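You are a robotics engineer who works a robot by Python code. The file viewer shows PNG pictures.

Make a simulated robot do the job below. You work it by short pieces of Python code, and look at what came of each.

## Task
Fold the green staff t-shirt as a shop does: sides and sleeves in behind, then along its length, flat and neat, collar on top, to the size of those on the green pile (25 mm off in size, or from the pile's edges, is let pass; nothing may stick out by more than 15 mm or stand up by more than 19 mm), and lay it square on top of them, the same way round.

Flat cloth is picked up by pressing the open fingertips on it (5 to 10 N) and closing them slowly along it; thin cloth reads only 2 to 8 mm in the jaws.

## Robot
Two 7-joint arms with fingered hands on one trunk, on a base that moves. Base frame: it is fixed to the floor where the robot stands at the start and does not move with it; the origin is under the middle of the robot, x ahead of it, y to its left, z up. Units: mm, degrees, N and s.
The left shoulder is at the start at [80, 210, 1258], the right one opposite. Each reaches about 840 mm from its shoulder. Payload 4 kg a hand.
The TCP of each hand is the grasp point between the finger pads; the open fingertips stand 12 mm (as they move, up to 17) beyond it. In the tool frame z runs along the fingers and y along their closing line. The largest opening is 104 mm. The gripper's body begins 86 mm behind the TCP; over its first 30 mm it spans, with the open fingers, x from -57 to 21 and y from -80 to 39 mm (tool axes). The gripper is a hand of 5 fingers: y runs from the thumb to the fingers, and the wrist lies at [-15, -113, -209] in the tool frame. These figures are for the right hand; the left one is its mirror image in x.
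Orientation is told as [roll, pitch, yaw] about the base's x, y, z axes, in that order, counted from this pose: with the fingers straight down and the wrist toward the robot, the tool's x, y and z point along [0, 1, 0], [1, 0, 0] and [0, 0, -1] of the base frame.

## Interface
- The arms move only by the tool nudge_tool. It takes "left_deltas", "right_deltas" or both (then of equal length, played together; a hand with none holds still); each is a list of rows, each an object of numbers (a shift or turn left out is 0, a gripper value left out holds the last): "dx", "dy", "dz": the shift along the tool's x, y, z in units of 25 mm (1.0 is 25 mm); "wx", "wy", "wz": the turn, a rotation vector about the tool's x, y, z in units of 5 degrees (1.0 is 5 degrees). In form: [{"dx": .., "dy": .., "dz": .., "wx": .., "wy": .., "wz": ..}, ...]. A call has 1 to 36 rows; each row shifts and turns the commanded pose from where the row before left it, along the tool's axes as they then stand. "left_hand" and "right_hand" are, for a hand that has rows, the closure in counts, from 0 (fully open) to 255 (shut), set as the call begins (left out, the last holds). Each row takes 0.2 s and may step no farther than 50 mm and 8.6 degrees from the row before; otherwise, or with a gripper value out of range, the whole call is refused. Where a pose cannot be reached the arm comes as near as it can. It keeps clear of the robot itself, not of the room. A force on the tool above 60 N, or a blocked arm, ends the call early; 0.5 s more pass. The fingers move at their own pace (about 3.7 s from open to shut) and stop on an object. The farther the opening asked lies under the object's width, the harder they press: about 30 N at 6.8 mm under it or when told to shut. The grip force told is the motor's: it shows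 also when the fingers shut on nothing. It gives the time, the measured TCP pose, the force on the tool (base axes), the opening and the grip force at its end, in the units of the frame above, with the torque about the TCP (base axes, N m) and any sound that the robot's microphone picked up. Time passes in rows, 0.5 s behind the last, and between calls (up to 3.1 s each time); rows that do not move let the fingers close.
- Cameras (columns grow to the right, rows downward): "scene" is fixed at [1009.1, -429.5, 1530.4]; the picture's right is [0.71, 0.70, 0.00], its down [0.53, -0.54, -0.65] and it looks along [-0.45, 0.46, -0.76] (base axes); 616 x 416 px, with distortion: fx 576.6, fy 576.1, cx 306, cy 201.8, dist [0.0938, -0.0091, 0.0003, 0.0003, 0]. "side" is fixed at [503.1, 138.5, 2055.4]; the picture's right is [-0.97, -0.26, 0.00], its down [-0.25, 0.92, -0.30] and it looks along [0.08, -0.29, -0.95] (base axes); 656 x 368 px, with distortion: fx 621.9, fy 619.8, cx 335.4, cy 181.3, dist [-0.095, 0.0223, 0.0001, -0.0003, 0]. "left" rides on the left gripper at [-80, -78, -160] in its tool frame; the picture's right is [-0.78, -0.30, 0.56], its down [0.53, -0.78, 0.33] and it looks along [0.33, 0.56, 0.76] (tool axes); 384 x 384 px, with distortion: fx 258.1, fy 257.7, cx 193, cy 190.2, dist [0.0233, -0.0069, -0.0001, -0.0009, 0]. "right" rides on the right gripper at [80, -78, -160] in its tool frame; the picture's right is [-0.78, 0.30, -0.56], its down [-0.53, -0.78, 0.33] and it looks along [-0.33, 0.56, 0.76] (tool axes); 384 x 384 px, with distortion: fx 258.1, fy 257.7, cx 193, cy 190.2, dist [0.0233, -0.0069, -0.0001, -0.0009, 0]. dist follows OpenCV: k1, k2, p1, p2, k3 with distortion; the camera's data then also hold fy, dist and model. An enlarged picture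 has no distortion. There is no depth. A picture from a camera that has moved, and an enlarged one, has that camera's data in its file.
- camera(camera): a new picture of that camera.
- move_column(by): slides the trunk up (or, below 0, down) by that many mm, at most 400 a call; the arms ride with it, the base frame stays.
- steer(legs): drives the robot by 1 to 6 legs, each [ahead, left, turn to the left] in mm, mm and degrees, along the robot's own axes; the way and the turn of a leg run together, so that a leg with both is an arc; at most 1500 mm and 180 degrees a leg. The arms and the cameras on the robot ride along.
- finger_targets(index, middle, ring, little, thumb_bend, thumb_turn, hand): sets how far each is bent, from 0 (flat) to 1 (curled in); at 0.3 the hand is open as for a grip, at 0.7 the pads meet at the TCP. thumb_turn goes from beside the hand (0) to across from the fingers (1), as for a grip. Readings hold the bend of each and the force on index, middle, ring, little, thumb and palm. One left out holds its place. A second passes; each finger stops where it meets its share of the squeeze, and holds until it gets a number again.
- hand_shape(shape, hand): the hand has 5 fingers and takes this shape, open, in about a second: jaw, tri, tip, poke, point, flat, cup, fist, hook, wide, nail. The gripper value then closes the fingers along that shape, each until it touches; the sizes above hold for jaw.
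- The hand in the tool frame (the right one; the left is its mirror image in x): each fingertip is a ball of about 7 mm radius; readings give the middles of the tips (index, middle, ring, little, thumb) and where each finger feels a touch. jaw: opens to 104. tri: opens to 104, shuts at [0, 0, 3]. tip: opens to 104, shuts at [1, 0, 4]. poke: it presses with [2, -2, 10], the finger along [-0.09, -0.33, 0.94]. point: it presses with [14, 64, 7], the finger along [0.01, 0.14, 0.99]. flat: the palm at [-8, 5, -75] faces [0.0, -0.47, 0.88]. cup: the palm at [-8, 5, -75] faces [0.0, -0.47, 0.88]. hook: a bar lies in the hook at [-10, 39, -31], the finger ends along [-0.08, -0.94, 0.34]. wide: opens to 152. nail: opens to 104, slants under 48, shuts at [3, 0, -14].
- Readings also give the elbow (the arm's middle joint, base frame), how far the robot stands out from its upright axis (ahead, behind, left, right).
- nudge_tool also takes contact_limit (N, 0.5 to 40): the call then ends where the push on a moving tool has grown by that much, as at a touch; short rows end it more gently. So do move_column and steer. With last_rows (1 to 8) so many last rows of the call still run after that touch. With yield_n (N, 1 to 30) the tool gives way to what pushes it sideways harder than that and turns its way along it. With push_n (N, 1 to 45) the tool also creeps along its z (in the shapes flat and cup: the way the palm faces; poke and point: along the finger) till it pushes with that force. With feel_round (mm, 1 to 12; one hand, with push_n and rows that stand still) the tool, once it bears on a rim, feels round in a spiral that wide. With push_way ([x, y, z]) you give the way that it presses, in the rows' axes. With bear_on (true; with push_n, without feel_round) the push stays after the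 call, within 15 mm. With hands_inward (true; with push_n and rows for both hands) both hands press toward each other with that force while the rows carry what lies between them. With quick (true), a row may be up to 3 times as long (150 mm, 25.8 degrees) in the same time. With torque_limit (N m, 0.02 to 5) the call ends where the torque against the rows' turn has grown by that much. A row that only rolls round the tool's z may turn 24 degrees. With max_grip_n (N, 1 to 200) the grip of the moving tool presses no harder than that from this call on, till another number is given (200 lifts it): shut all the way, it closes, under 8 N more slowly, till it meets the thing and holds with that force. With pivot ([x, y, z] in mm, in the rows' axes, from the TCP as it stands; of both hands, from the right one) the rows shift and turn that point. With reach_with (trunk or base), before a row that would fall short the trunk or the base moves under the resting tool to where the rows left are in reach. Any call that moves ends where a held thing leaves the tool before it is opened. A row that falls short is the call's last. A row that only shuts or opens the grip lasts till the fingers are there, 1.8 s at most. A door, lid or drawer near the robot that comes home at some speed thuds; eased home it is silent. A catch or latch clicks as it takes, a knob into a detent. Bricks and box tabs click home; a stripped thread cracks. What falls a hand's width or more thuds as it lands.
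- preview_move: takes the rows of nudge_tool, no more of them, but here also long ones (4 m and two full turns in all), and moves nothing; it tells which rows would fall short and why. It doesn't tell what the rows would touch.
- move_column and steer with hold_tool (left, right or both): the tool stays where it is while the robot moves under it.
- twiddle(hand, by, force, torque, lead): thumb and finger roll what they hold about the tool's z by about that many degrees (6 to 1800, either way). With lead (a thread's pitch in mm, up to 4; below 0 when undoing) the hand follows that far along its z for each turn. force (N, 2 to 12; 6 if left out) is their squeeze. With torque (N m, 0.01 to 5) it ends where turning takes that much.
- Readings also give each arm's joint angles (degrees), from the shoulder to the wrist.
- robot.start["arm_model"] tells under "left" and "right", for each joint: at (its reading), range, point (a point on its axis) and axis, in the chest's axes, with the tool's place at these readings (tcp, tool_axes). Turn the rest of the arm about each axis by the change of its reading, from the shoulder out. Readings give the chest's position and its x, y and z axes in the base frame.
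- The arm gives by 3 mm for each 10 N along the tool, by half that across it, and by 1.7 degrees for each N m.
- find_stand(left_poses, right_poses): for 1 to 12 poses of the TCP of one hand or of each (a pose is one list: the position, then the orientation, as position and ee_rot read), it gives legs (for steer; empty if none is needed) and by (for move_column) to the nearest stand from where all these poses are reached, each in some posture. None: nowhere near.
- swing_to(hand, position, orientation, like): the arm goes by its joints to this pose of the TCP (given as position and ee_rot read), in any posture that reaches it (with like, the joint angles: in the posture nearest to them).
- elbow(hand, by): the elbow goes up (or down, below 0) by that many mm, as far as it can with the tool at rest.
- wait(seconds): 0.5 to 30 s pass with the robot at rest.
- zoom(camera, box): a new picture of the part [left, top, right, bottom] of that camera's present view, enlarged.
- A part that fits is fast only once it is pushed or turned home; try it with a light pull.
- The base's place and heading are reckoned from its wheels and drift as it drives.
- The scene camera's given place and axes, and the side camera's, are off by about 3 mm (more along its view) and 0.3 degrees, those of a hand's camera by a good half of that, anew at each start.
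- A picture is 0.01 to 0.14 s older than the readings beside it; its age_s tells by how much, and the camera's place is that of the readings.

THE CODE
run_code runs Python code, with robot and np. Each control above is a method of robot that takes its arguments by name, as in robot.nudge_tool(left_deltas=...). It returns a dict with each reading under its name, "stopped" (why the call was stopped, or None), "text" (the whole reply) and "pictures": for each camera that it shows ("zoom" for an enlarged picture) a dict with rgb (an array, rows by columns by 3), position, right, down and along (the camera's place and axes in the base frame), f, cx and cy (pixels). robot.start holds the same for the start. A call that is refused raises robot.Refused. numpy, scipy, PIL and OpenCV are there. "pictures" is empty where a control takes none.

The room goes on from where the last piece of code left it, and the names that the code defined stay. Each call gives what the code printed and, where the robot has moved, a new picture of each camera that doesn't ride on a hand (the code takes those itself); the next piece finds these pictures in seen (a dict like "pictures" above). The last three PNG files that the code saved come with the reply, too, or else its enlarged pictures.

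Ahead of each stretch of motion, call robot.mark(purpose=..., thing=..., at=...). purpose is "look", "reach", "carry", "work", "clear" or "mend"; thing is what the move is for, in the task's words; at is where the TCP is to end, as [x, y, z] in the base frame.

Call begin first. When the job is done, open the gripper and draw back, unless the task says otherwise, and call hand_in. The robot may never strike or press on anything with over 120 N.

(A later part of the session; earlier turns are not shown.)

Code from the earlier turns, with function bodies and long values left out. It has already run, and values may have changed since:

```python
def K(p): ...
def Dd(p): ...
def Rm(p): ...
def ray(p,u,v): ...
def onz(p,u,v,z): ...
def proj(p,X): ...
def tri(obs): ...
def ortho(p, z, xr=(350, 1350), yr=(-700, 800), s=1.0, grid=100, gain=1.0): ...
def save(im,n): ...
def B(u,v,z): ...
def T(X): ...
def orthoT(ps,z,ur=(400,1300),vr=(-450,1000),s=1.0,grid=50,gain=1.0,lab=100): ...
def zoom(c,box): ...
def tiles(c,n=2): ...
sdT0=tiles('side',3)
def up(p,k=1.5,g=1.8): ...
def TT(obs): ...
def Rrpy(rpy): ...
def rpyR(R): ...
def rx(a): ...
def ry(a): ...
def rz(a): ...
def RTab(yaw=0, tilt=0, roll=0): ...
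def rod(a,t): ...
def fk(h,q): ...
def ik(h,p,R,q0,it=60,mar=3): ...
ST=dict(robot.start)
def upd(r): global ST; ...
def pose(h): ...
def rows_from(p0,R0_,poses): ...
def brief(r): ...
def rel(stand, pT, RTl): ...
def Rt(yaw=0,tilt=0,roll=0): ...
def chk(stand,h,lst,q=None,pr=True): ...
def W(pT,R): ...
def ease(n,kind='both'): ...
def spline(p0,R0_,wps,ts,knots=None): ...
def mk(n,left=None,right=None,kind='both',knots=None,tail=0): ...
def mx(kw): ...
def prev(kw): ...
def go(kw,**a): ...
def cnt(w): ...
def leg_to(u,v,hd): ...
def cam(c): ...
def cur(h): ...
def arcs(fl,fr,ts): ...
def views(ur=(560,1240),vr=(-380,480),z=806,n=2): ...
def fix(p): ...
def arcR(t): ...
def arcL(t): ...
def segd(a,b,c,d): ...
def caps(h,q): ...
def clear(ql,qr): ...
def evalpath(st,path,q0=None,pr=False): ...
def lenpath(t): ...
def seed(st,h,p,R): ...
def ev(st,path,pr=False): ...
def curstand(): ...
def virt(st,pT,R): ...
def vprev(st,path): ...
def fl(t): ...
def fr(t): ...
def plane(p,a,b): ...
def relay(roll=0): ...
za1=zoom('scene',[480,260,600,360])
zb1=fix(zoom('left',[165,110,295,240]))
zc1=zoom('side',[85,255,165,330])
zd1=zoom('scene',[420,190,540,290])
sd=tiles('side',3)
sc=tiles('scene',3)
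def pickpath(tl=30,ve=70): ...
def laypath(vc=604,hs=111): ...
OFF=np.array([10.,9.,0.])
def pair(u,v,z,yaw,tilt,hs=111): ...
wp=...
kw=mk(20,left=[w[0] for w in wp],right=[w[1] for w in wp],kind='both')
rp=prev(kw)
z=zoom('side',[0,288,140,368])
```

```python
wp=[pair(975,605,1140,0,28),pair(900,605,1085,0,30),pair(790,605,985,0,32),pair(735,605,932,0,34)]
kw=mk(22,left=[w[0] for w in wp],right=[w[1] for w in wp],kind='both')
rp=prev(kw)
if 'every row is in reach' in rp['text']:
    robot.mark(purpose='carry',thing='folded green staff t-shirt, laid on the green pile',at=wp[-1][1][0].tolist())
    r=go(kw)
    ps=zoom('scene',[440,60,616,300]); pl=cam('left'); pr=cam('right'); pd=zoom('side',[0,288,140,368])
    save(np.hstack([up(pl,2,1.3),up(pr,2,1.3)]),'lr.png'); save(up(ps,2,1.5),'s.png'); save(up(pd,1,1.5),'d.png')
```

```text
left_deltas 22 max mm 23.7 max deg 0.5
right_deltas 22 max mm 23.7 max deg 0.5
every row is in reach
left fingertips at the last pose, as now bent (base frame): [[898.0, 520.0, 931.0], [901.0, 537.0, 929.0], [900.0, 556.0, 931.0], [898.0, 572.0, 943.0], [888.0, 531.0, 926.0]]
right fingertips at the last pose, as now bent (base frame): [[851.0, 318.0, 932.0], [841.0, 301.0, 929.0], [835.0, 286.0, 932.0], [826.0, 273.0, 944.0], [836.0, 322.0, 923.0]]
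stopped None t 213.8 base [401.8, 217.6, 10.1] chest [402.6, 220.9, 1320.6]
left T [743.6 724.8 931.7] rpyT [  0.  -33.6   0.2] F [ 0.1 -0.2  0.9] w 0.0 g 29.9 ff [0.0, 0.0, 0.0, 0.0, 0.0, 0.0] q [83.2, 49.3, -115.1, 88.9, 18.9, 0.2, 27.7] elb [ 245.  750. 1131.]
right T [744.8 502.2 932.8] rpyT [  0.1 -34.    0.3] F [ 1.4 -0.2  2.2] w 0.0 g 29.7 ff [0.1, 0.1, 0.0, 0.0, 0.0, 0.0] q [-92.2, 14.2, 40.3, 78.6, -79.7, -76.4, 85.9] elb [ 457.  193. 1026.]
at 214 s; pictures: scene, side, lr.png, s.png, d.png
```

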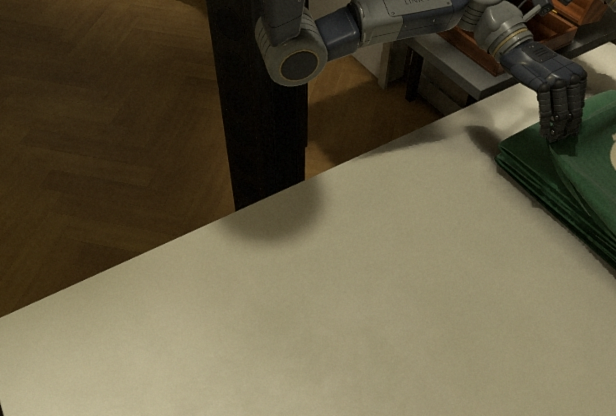

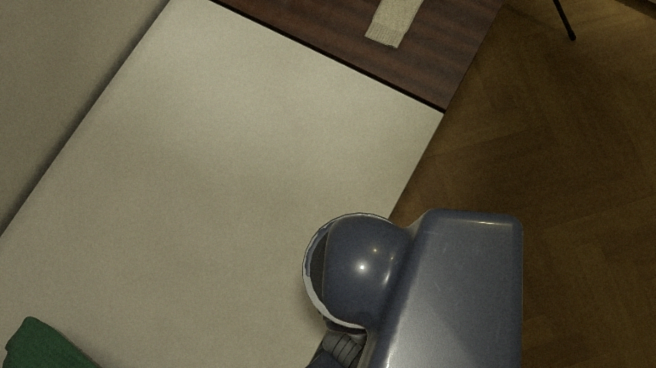

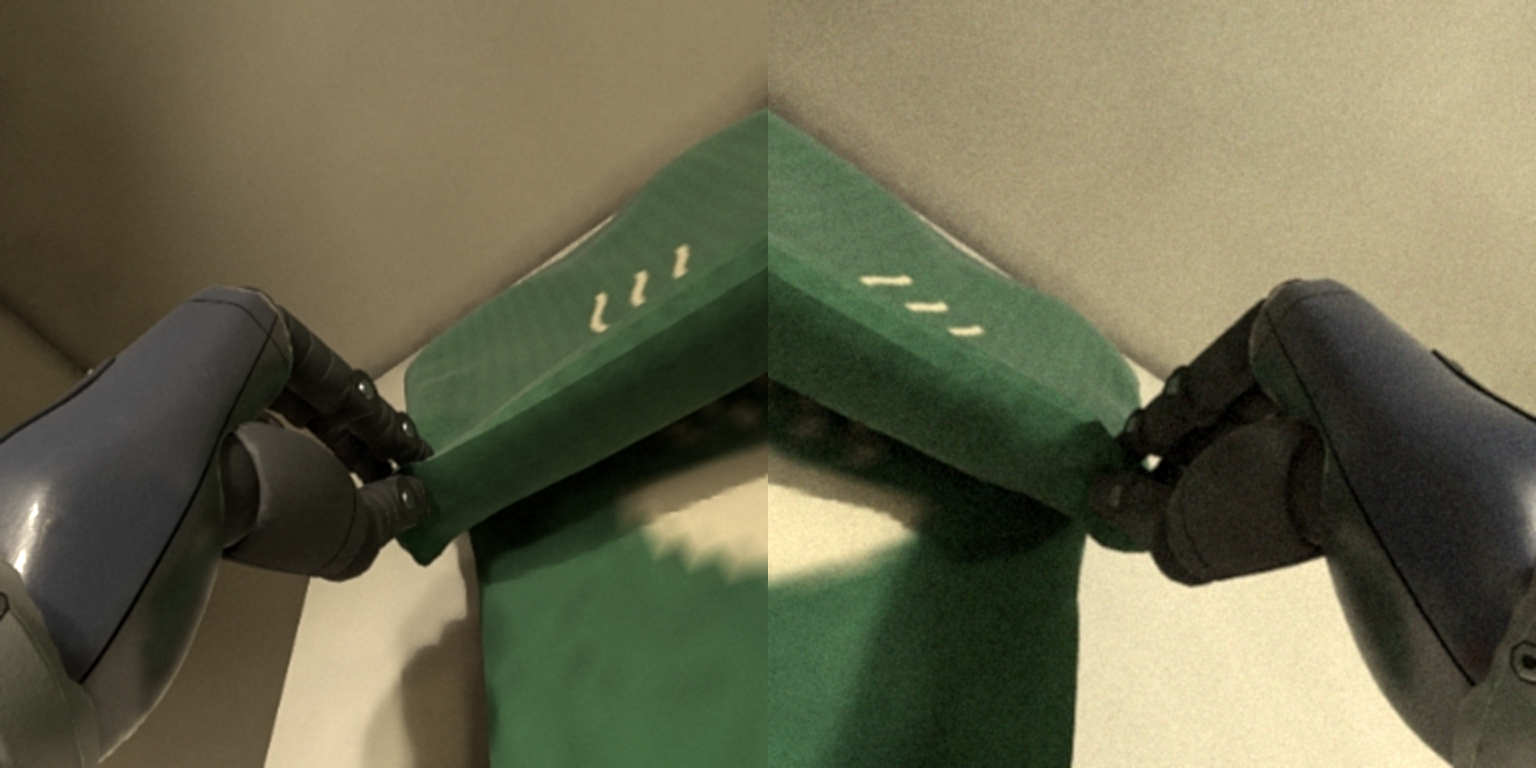

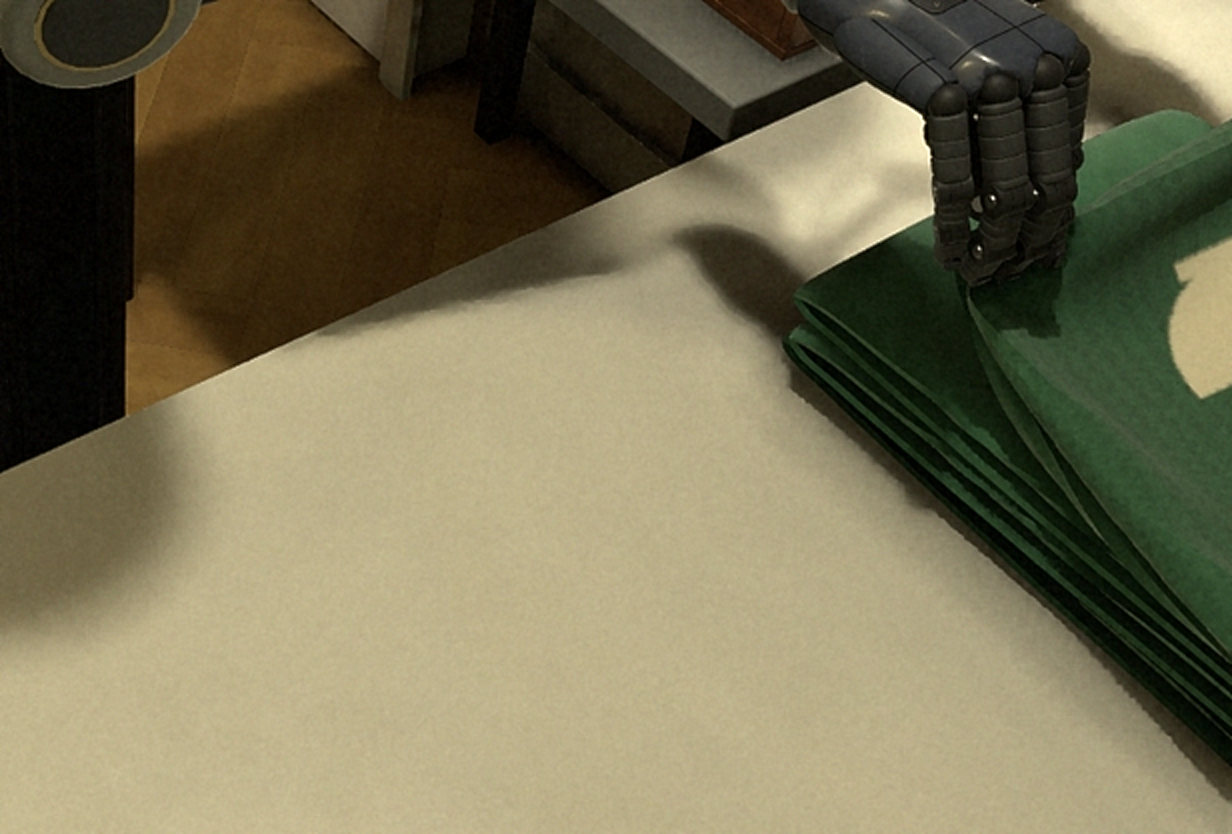

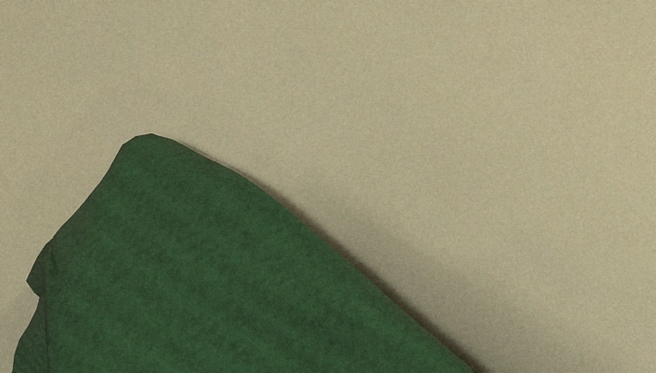

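```python
for px in [(135,137),(160,135),(260,190),(350,265),(470,368),(120,150),(50,240),(27,280),(15,360)]:
    print(px,[np.round(T(onz(pd,px[0],px[1],zz)),0) for zz in (850,865,880)])
plf,prf=fix(pl),fix(pr)
print('pile edges, hand cams')
for p,pts in ((plf,[(480,600),(487,700),(490,765),(470,540)]),(prf,[(1082-768,560),(1077-768,650),(1071-768,765)])):
    for x,y in pts: print((x,y),np.round(T(onz(p,x/2-0.25,y/2-0.25,848)),0))
print('packet edges')
for p,pts in ((plf,[(407,410),(405,375),(420,348),(610,218),(660,168),(765,110)]),(prf,[(1140-768,400),(1130-768,365),(1090-768,320),(1000-768,270),(910-768,205),(770-768,112)])):
    for x,y in pts: print((x,y),[np.round(T(onz(p,x/2-0.25,y/2-0.25,zz)),0) for zz in (860,875)])
print('scene')
for x,y in [(965,285),(985,370),(1040,460),(1120,560),(1230,660)]:
    print((x,y),[np.round(T(onz(ps,x/2,y/2,zz)),0) for zz in (860,880,900,920)])
for x,y in [(795,297),(900,380),(1000,455),(1170,110),(1205,122)]:
    print((x,y),[np.round(T(onz(ps,x/2,y/2,zz)),0) for zz in (845,850,855)])
print(np.round(proj(ps,np.array([B(*cur('right')[0])]))*2))
for h in ('left','right'): print(h,[np.round(T(np.array(t))-OFF) for t in ST[h+'_fingertips']] if h+'_fingertips' in ST else [k for k in ST if k.startswith(h)])
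```

```text
(135, 137) [array([1034.,  449.,  850.]), array([1027.,  447.,  865.]), array([1020.,  445.,  880.])]
(160, 135) [array([1025.,  444.,  850.]), array([1018.,  441.,  865.]), array([1011.,  439.,  880.])]
(260, 190) [array([973., 442., 850.]), array([966., 439., 865.]), array([960., 437., 880.])]
(350, 265) [array([920., 448., 850.]), array([914., 446., 865.]), array([909., 444., 880.])]
(470, 368) [array([850., 458., 850.]), array([845., 456., 865.]), array([840., 453., 880.])]
(120, 150) [array([1037.,  457.,  850.]), array([1029.,  455.,  865.]), array([1022.,  452.,  880.])]
(50, 240) [array([1040.,  502.,  850.]), array([1032.,  499.,  865.]), array([1025.,  496.,  880.])]
(27, 280) [array([1038.,  520.,  850.]), array([1031.,  517.,  865.]), array([1023.,  513.,  880.])]
(15, 360) [array([1022.,  549.,  850.]), array([1015.,  545.,  865.]), array([1008.,  541.,  880.])]
pile edges, hand cams
(480, 600) [745. 735. 848.]
(487, 700) [701. 737. 848.]
(490, 765) [679. 739. 848.]
(470, 540) [783. 737. 848.]
(314, 560) [777. 465. 848.]
(309, 650) [728. 464. 848.]
(303, 765) [684. 462. 848.]
packet edges
(407, 410) [array([936., 775., 860.]), array([903., 762., 875.])]
(405, 375) [array([1004.,  780.,  860.]), array([965., 767., 875.])]
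(420, 348) [array([1042.,  763.,  860.]), array([999., 751., 875.])]
(610, 218) [array([1037.,  565.,  860.]), array([995., 571., 875.])]
(660, 168) [array([1069.,  508.,  860.]), array([1024.,  520.,  875.])]
(765, 110) [array([1038.,  440.,  860.]), array([996., 458., 875.])]
(372, 400) [array([969., 428., 860.]), array([933., 441., 875.])]
(362, 365) [array([1028.,  437.,  860.]), array([986., 450., 875.])]
(322, 320) [array([1070.,  486.,  860.]), array([1025.,  494.,  875.])]
(232, 270) [array([1040.,  581.,  860.]), array([997., 581., 875.])]
(142, 205) [array([1045.,  668.,  860.]), array([1002.,  659.,  875.])]
(2, 112) [array([1038.,  776.,  860.]), array([995., 757., 875.])]
scene
(965, 285) [array([698., 528., 860.]), array([710., 507., 880.]), array([721., 486., 900.]), array([733., 465., 920.])]
(985, 370) [array([743., 493., 860.]), array([753., 473., 880.]), array([763., 453., 900.]), array([773., 433., 920.])]
(1040, 460) [array([794., 472., 860.]), array([803., 453., 880.]), array([811., 433., 900.]), array([820., 414., 920.])]
(1120, 560) [array([851., 457., 860.]), array([858., 438., 880.]), array([865., 419., 900.]), array([872., 400., 920.])]
(1230, 660) [array([910., 454., 860.]), array([915., 435., 880.]), array([921., 416., 900.]), array([926., 397., 920.])]
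(795, 297) [array([652., 467., 845.]), array([655., 463., 850.]), array([658., 458., 855.])]
(900, 380) [array([719., 470., 845.]), array([721., 465., 850.]), array([724., 460., 855.])]
(1000, 455) [array([776., 474., 845.]), array([778., 469., 850.]), array([781., 464., 855.])]
(1170, 110) [array([653., 737., 845.]), array([656., 730., 850.]), array([659., 724., 855.])]
(1205, 122) [array([669., 745., 845.]), array([672., 738., 850.]), array([675., 731., 855.])]
[[1025.  242.]]
left [array([-18.,  -6.,   5.]), array([-1., -4.,  6.]), array([17., -2.,  1.]), array([ 31.,   3., -12.]), array([ -7., -17.,   2.])]
right [array([-4., -2.,  5.]), array([-22., -12.,   4.]), array([-37., -15.,   0.]), array([-52., -17., -13.]), array([ -0., -19.,   3.])]
at 214 s; pictures: none, as the robot has not moved
```

```python
zl=fix(zoom('left',[180,40,384,244])); zr=fix(zoom('right',[0,40,204,244]))
save(up(zl,3,1.4),'zl.png'); save(up(zr,3,1.4),'zr.png'); print(zl['rgb'].shape, zl['position'],T(zl['position']),T(zr['position']))
```

```text
(384, 384, 3) [ 713.36411098  480.90377213 1022.1       ] [ 580.2813659  635.161656  1022.1      ] [ 580.41402924  572.94845483 1022.3       ]
at 214 s; pictures: zl.png, zr.png
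```

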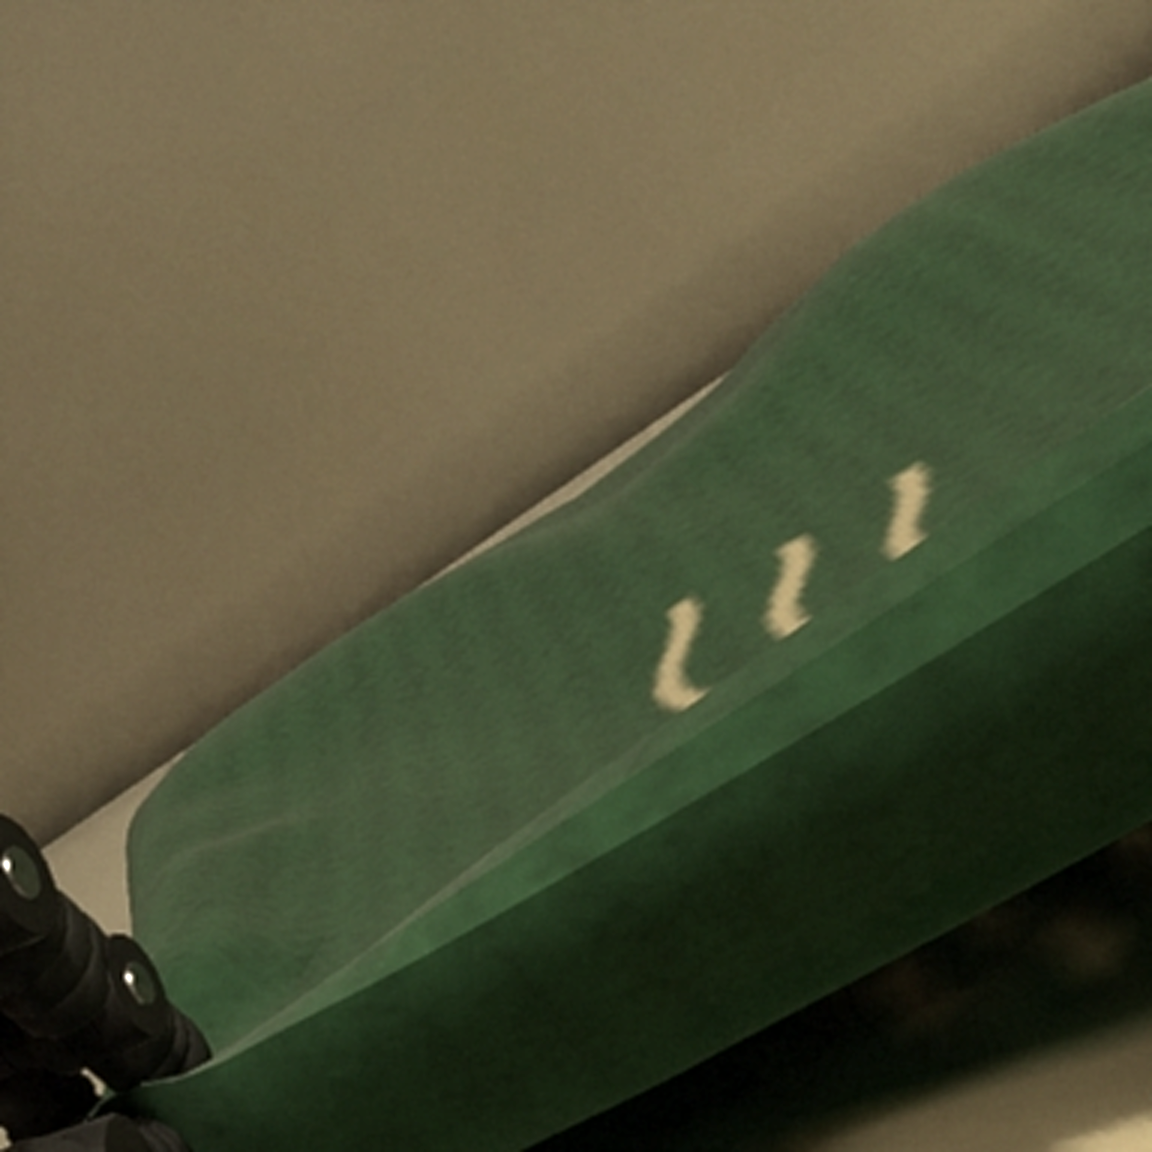

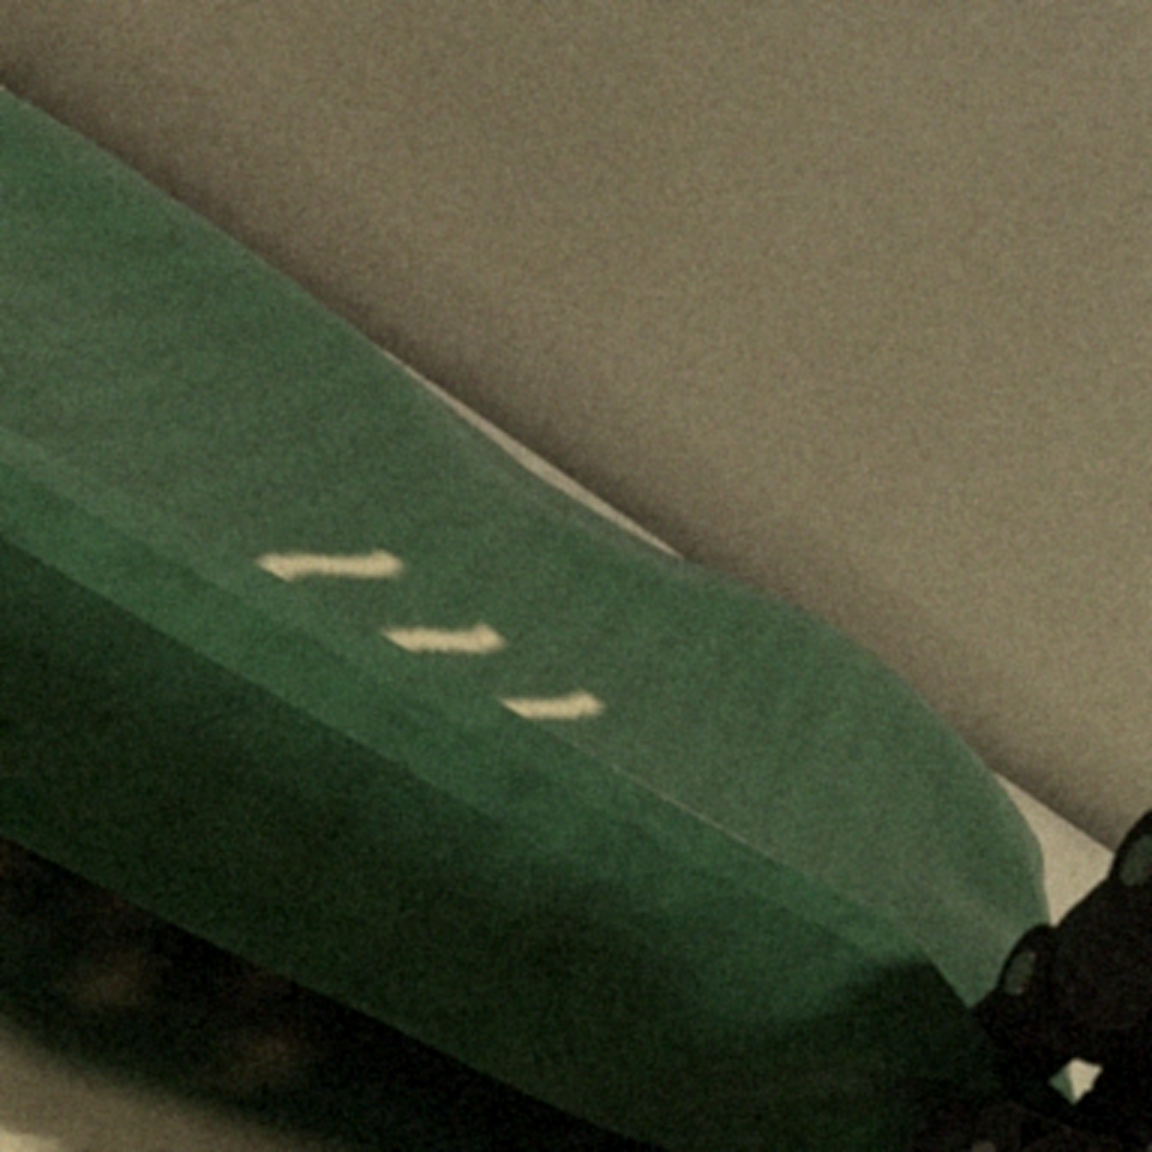

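```python
k=3
def q(x): return (x+0.5)/k-0.5
for a,b in [((688,603),(390,562)),((800,541),(490,637)),((915,468),(590,703))]:
    print(TT([(zl,q(a[0]),q(a[1])),(zr,q(b[0]),q(b[1]))]))
for p,pts in ((zl,[(133,930),(127,830),(190,748),(500,545),(620,485),(740,365),(880,225),(1150,78),(45,845),(600,462)]),(zr,[(1048,915),(1040,855),(995,775),(850,635),(680,560),(520,470),(380,350),(3,88),(1110,850),(520,445)])):
    for x,y in pts: print((x,y),[np.round(T(onz(p,q(x),q(y),zz)),0) for zz in (800,865,875,885)])
ims=[orthoT(p,872,ur=(620,1120),vr=(380,830),s=1.4,gain=1.4) for p in (plf,prf)]
im2=[orthoT(p,866,ur=(620,1120),vr=(380,830),s=1.4,gain=1.6) for p in ([ps],[pd])]
save(np.hstack(ims),'o.png'); save(np.hstack(im2),'o2.png')
```

```text
(array([862.9, 613.9, 887.6]), [0.1, 0.1])
(array([861.8, 591.7, 886.2]), [0.0, 0.0])
(array([861. , 569.4, 886.4]), [0.1, 0.1])
(133, 930) [array([1070.,  828.,  800.]), array([926., 772., 865.]), array([904., 763., 875.]), array([882., 754., 885.])]
(127, 830) [array([1163.,  835.,  800.]), array([993., 777., 865.]), array([967., 768., 875.]), array([940., 759., 885.])]
(190, 748) [array([1206.,  800.,  800.]), array([1023.,  752.,  865.]), array([994., 744., 875.]), array([966., 737., 885.])]
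(500, 545) [array([1193.,  638.,  800.]), array([1014.,  637.,  865.]), array([986., 637., 875.]), array([958., 637., 885.])]
(620, 485) [array([1171.,  588.,  800.]), array([998., 602., 865.]), array([972., 604., 875.]), array([945., 606., 885.])]
(740, 365) [array([1207.,  524.,  800.]), array([1023.,  557.,  865.]), array([995., 562., 875.]), array([967., 567., 885.])]
(880, 225) [array([1250.,  447.,  800.]), array([1054.,  502.,  865.]), array([1024.,  511.,  875.]), array([994., 519., 885.])]
(1150, 78) [array([1209.,  362.,  800.]), array([1025.,  442.,  865.]), array([997., 454., 875.]), array([968., 467., 885.])]
(45, 845) [array([1210.,  888.,  800.]), array([1026.,  814.,  865.]), array([997., 803., 875.]), array([969., 791., 885.])]
(600, 462) [array([1207.,  587.,  800.]), array([1024.,  601.,  865.]), array([995., 603., 875.]), array([967., 605., 885.])]
(1048, 915) [array([1103.,  373.,  800.]), array([950., 431., 865.]), array([927., 440., 875.]), array([903., 449., 885.])]
(1040, 855) [array([1155.,  375.,  800.]), array([987., 433., 865.]), array([961., 442., 875.]), array([935., 450., 885.])]
(995, 775) [array([1208.,  399.,  800.]), array([1024.,  450.,  865.]), array([996., 458., 875.]), array([968., 466., 885.])]
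(850, 635) [array([1254.,  486.,  800.]), array([1057.,  511.,  865.]), array([1027.,  515.,  875.]), array([996., 519., 885.])]
(680, 560) [array([1204.,  568.,  800.]), array([1022.,  570.,  865.]), array([994., 570., 875.]), array([966., 570., 885.])]
(520, 470) [array([1184.,  638.,  800.]), array([1007.,  619.,  865.]), array([980., 616., 875.]), array([953., 613., 885.])]
(380, 350) [array([1207.,  707.,  800.]), array([1023.,  668.,  865.]), array([995., 662., 875.]), array([967., 656., 885.])]
(3, 88) [array([1207.,  854.,  800.]), array([1024.,  772.,  865.]), array([996., 759., 875.]), array([968., 747., 885.])]
(1110, 850) [array([1213.,  329.,  800.]), array([1028.,  400.,  865.]), array([1000.,  411.,  875.]), array([971., 422., 885.])]
(520, 445) [array([1209.,  645.,  800.]), array([1025.,  624.,  865.]), array([997., 621., 875.]), array([968., 618., 885.])]
at 214 s; pictures: o.png, o2.png
```

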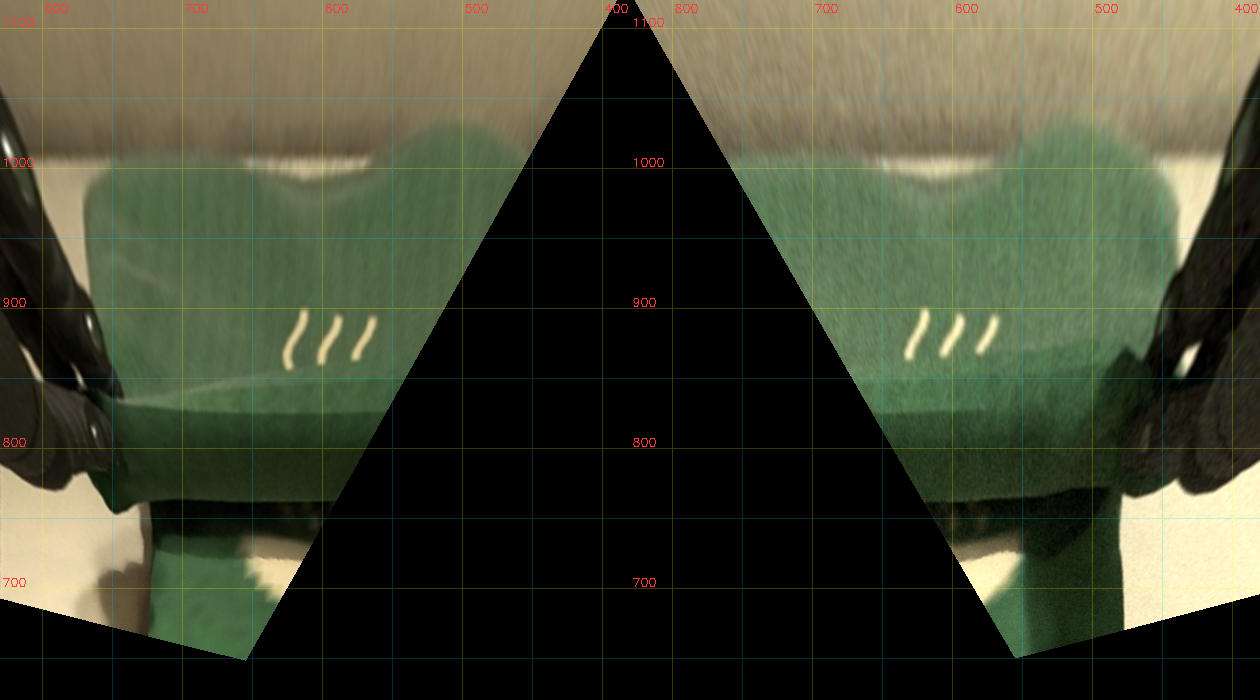

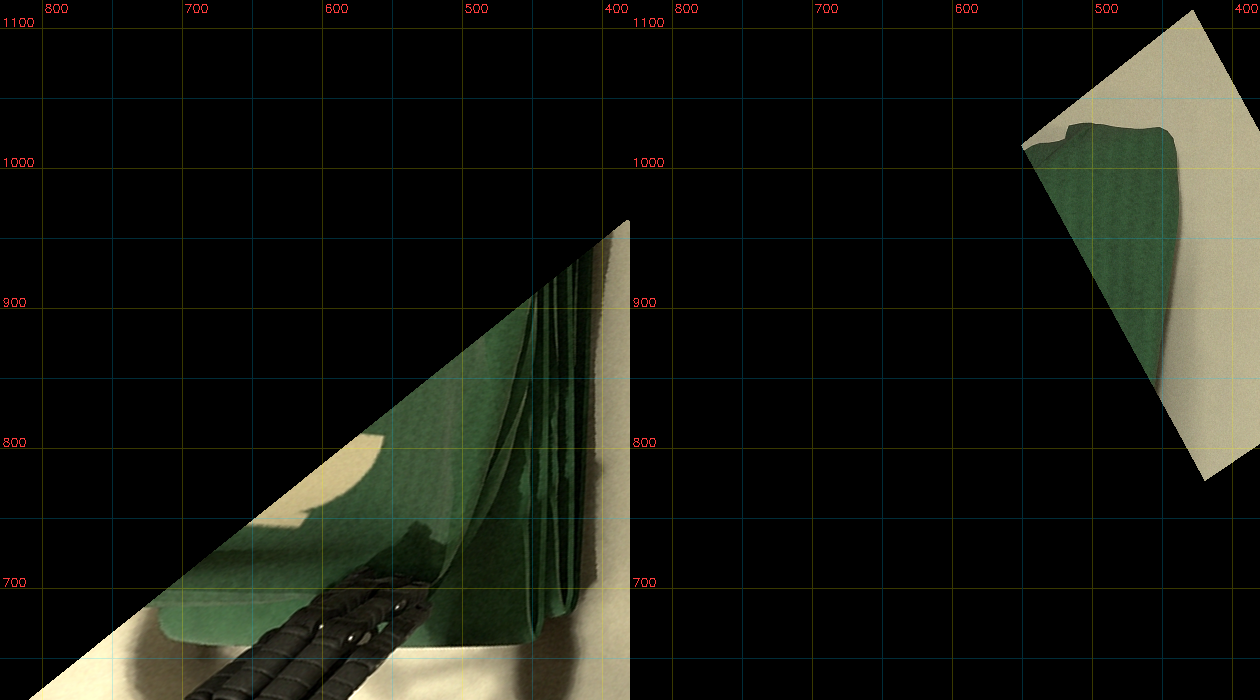

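```python
import os,glob,time,types
print(os.getcwd()); print([(f,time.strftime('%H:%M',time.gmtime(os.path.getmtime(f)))) for f in sorted(glob.glob('*.png'),key=os.path.getmtime)])
G=dict(globals())
print([k for k,v in G.items() if isinstance(v,types.FunctionType)])
print([k for k,v in G.items() if isinstance(v,dict) and 'rgb' in v])
print([k for k,v in G.items() if not isinstance(v,(types.FunctionType,types.ModuleType)) and not k.startswith('_') and not (isinstance(v,dict) and 'rgb' in v)])
print(ST['text'])
import linecache
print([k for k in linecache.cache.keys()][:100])
```

```text
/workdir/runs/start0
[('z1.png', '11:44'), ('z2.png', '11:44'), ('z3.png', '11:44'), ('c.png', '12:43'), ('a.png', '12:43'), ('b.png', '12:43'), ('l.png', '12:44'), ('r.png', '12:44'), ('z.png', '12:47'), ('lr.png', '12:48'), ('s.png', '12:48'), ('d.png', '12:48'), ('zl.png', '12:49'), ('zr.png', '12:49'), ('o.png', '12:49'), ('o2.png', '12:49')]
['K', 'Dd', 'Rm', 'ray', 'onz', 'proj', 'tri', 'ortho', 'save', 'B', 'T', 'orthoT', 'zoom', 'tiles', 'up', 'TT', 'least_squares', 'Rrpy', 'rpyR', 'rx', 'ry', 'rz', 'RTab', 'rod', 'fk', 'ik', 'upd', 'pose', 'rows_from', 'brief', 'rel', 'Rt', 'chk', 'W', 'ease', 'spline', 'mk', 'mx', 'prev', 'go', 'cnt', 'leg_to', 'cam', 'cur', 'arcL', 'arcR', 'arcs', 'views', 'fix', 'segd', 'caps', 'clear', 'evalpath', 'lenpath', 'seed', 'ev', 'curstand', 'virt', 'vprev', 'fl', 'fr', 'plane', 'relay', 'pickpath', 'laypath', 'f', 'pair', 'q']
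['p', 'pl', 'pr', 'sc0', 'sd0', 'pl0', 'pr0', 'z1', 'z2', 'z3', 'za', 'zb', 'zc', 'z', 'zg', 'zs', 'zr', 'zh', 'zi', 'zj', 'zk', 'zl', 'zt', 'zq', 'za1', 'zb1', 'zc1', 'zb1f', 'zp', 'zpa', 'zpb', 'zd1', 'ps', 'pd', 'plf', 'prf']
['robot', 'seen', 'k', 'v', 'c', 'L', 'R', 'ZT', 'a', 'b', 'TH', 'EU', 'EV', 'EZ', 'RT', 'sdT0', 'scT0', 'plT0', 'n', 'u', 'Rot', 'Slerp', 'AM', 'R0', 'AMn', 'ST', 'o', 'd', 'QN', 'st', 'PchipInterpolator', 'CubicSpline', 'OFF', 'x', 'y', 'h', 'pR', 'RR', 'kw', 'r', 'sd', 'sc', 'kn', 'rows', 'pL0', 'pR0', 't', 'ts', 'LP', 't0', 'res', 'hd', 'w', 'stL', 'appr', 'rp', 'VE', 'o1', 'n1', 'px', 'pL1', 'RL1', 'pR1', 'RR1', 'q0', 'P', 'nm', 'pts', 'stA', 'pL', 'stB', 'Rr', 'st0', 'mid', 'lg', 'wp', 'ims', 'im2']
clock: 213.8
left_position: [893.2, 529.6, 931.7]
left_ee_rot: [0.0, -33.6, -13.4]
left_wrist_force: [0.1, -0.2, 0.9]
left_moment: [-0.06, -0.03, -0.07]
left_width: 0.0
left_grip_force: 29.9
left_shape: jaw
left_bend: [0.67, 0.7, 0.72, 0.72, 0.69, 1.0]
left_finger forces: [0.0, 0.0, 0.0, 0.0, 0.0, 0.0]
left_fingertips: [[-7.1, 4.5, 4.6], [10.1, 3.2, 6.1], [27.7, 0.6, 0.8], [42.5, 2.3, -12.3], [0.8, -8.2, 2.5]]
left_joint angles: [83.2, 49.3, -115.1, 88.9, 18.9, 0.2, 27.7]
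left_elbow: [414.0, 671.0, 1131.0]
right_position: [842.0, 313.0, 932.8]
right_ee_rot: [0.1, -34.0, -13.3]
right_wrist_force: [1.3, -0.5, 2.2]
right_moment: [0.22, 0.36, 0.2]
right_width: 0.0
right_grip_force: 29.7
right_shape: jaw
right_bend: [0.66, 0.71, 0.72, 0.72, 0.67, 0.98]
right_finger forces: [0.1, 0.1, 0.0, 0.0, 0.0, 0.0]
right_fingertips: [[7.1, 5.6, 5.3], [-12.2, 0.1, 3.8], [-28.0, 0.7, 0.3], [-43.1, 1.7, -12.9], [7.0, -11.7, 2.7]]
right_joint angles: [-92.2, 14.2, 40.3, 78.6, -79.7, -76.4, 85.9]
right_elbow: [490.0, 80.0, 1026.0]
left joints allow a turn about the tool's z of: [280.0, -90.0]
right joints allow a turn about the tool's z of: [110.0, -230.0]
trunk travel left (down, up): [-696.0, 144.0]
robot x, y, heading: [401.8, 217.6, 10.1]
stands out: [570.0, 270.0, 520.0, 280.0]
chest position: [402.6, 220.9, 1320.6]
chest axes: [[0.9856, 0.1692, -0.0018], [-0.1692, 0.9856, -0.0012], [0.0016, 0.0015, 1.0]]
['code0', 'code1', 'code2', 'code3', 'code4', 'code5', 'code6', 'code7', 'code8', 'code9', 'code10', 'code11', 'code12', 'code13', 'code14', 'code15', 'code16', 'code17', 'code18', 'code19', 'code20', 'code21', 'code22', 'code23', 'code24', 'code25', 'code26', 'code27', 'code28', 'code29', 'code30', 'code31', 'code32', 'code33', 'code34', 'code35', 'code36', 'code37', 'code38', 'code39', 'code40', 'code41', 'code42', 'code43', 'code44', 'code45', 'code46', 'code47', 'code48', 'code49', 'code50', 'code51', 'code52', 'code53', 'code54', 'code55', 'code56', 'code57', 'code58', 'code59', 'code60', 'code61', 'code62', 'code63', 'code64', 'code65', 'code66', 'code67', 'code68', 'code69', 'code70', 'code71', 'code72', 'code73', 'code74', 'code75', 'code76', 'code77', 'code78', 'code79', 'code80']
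at 214 s; pictures: none, as the robot has not moved
```

```python
save(orthoT(sdT0,803,ur=(480,1240),vr=(-380,480),s=1.3,gain=1.9),'a.png')
save(np.hstack([orthoT(sd,815,ur=(640,1020),vr=(-40,440),s=1.6,gain=2.1),orthoT(sc,815,ur=(640,1020),vr=(-40,440),s=1.6,gain=2.1)]),'b.png')
L_=[up(x,1.2,2.4) for x in (za1,zb1,zc1,zd1)]
H=max(x.shape[0] for x in L_)
L_=[np.pad(x,((0,H-x.shape[0]),(0,0),(0,0))) for x in L_]
Wd=max(L_[0].shape[1]+L_[1].shape[1],L_[2].shape[1]+L_[3].shape[1])
rowsI=[np.hstack(L_[:2]),np.hstack(L_[2:])]
save(np.vstack([np.pad(x,((0,0),(0,Wd-x.shape[1]),(0,0))) for x in rowsI]),'c.png')
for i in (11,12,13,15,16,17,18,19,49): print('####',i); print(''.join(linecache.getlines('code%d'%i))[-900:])
```

```text
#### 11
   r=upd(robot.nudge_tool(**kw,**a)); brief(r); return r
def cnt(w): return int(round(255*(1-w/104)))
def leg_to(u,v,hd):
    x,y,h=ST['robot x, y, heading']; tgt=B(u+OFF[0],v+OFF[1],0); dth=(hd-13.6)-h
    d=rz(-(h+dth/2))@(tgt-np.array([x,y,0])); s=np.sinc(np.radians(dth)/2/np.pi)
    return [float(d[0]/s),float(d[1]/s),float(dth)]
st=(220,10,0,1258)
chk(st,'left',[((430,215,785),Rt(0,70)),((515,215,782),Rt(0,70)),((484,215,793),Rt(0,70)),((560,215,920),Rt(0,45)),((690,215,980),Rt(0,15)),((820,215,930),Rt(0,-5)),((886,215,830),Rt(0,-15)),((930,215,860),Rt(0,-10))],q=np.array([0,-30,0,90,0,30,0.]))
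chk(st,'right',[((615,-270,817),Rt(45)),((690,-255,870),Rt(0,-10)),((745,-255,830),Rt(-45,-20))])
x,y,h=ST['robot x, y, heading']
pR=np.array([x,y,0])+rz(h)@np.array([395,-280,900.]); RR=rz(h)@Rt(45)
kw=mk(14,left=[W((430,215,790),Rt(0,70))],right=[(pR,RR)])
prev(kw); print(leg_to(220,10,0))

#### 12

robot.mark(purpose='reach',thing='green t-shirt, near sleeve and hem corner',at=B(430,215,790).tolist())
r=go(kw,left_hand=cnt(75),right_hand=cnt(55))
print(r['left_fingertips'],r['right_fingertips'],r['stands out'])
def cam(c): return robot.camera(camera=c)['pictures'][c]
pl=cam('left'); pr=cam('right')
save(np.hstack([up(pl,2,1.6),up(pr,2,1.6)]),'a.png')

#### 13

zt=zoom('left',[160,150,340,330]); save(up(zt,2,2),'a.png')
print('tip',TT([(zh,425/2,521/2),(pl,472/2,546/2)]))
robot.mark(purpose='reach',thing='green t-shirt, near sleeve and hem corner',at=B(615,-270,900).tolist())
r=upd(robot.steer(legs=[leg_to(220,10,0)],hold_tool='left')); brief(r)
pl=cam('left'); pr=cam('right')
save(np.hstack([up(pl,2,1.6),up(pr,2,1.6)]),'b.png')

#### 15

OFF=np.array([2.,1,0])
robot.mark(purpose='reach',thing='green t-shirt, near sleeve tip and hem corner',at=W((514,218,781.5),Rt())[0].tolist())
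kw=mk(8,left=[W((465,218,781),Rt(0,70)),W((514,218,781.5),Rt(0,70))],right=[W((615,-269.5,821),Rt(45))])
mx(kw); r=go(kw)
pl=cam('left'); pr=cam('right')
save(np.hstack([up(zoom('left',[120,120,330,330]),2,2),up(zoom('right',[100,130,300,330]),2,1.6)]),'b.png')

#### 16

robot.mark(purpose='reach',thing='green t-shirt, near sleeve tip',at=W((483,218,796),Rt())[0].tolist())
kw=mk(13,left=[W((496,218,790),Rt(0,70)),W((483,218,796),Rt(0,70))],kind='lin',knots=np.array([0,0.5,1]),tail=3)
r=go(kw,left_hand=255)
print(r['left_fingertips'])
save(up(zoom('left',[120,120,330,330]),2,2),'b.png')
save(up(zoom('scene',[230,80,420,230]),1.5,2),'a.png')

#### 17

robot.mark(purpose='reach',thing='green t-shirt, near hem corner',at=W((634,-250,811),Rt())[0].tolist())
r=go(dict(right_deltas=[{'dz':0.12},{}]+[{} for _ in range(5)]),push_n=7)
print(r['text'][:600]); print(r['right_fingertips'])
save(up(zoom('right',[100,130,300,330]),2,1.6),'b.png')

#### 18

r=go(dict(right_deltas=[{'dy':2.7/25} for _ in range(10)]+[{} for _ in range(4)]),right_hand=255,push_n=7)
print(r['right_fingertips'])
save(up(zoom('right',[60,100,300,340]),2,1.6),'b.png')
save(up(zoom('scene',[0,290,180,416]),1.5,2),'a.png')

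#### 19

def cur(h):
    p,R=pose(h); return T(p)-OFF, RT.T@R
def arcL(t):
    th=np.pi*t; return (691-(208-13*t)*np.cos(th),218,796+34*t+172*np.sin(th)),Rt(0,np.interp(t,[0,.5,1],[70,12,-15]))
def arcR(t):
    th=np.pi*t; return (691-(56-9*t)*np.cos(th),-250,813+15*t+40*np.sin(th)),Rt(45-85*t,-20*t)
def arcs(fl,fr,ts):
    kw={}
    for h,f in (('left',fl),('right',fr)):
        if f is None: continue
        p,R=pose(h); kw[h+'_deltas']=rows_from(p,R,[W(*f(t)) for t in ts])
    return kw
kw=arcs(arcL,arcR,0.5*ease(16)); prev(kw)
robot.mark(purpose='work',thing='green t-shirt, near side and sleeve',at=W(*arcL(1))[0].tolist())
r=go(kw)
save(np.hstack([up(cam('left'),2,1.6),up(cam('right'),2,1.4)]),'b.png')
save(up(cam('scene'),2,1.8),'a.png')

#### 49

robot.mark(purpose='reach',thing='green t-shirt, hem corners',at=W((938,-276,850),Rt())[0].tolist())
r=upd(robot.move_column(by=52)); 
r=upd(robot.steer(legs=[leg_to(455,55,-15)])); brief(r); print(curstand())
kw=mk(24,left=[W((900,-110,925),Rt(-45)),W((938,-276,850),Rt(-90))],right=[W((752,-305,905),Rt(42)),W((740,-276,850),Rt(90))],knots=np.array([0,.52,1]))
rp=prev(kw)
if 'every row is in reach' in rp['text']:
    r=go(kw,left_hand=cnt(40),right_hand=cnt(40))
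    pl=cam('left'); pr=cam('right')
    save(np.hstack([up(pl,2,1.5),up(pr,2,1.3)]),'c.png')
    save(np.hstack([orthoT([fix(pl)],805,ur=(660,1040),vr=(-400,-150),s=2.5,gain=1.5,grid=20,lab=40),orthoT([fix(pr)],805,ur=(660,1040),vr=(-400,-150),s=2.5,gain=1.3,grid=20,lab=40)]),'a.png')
at 214 s; pictures: a.png, b.png, c.png
```

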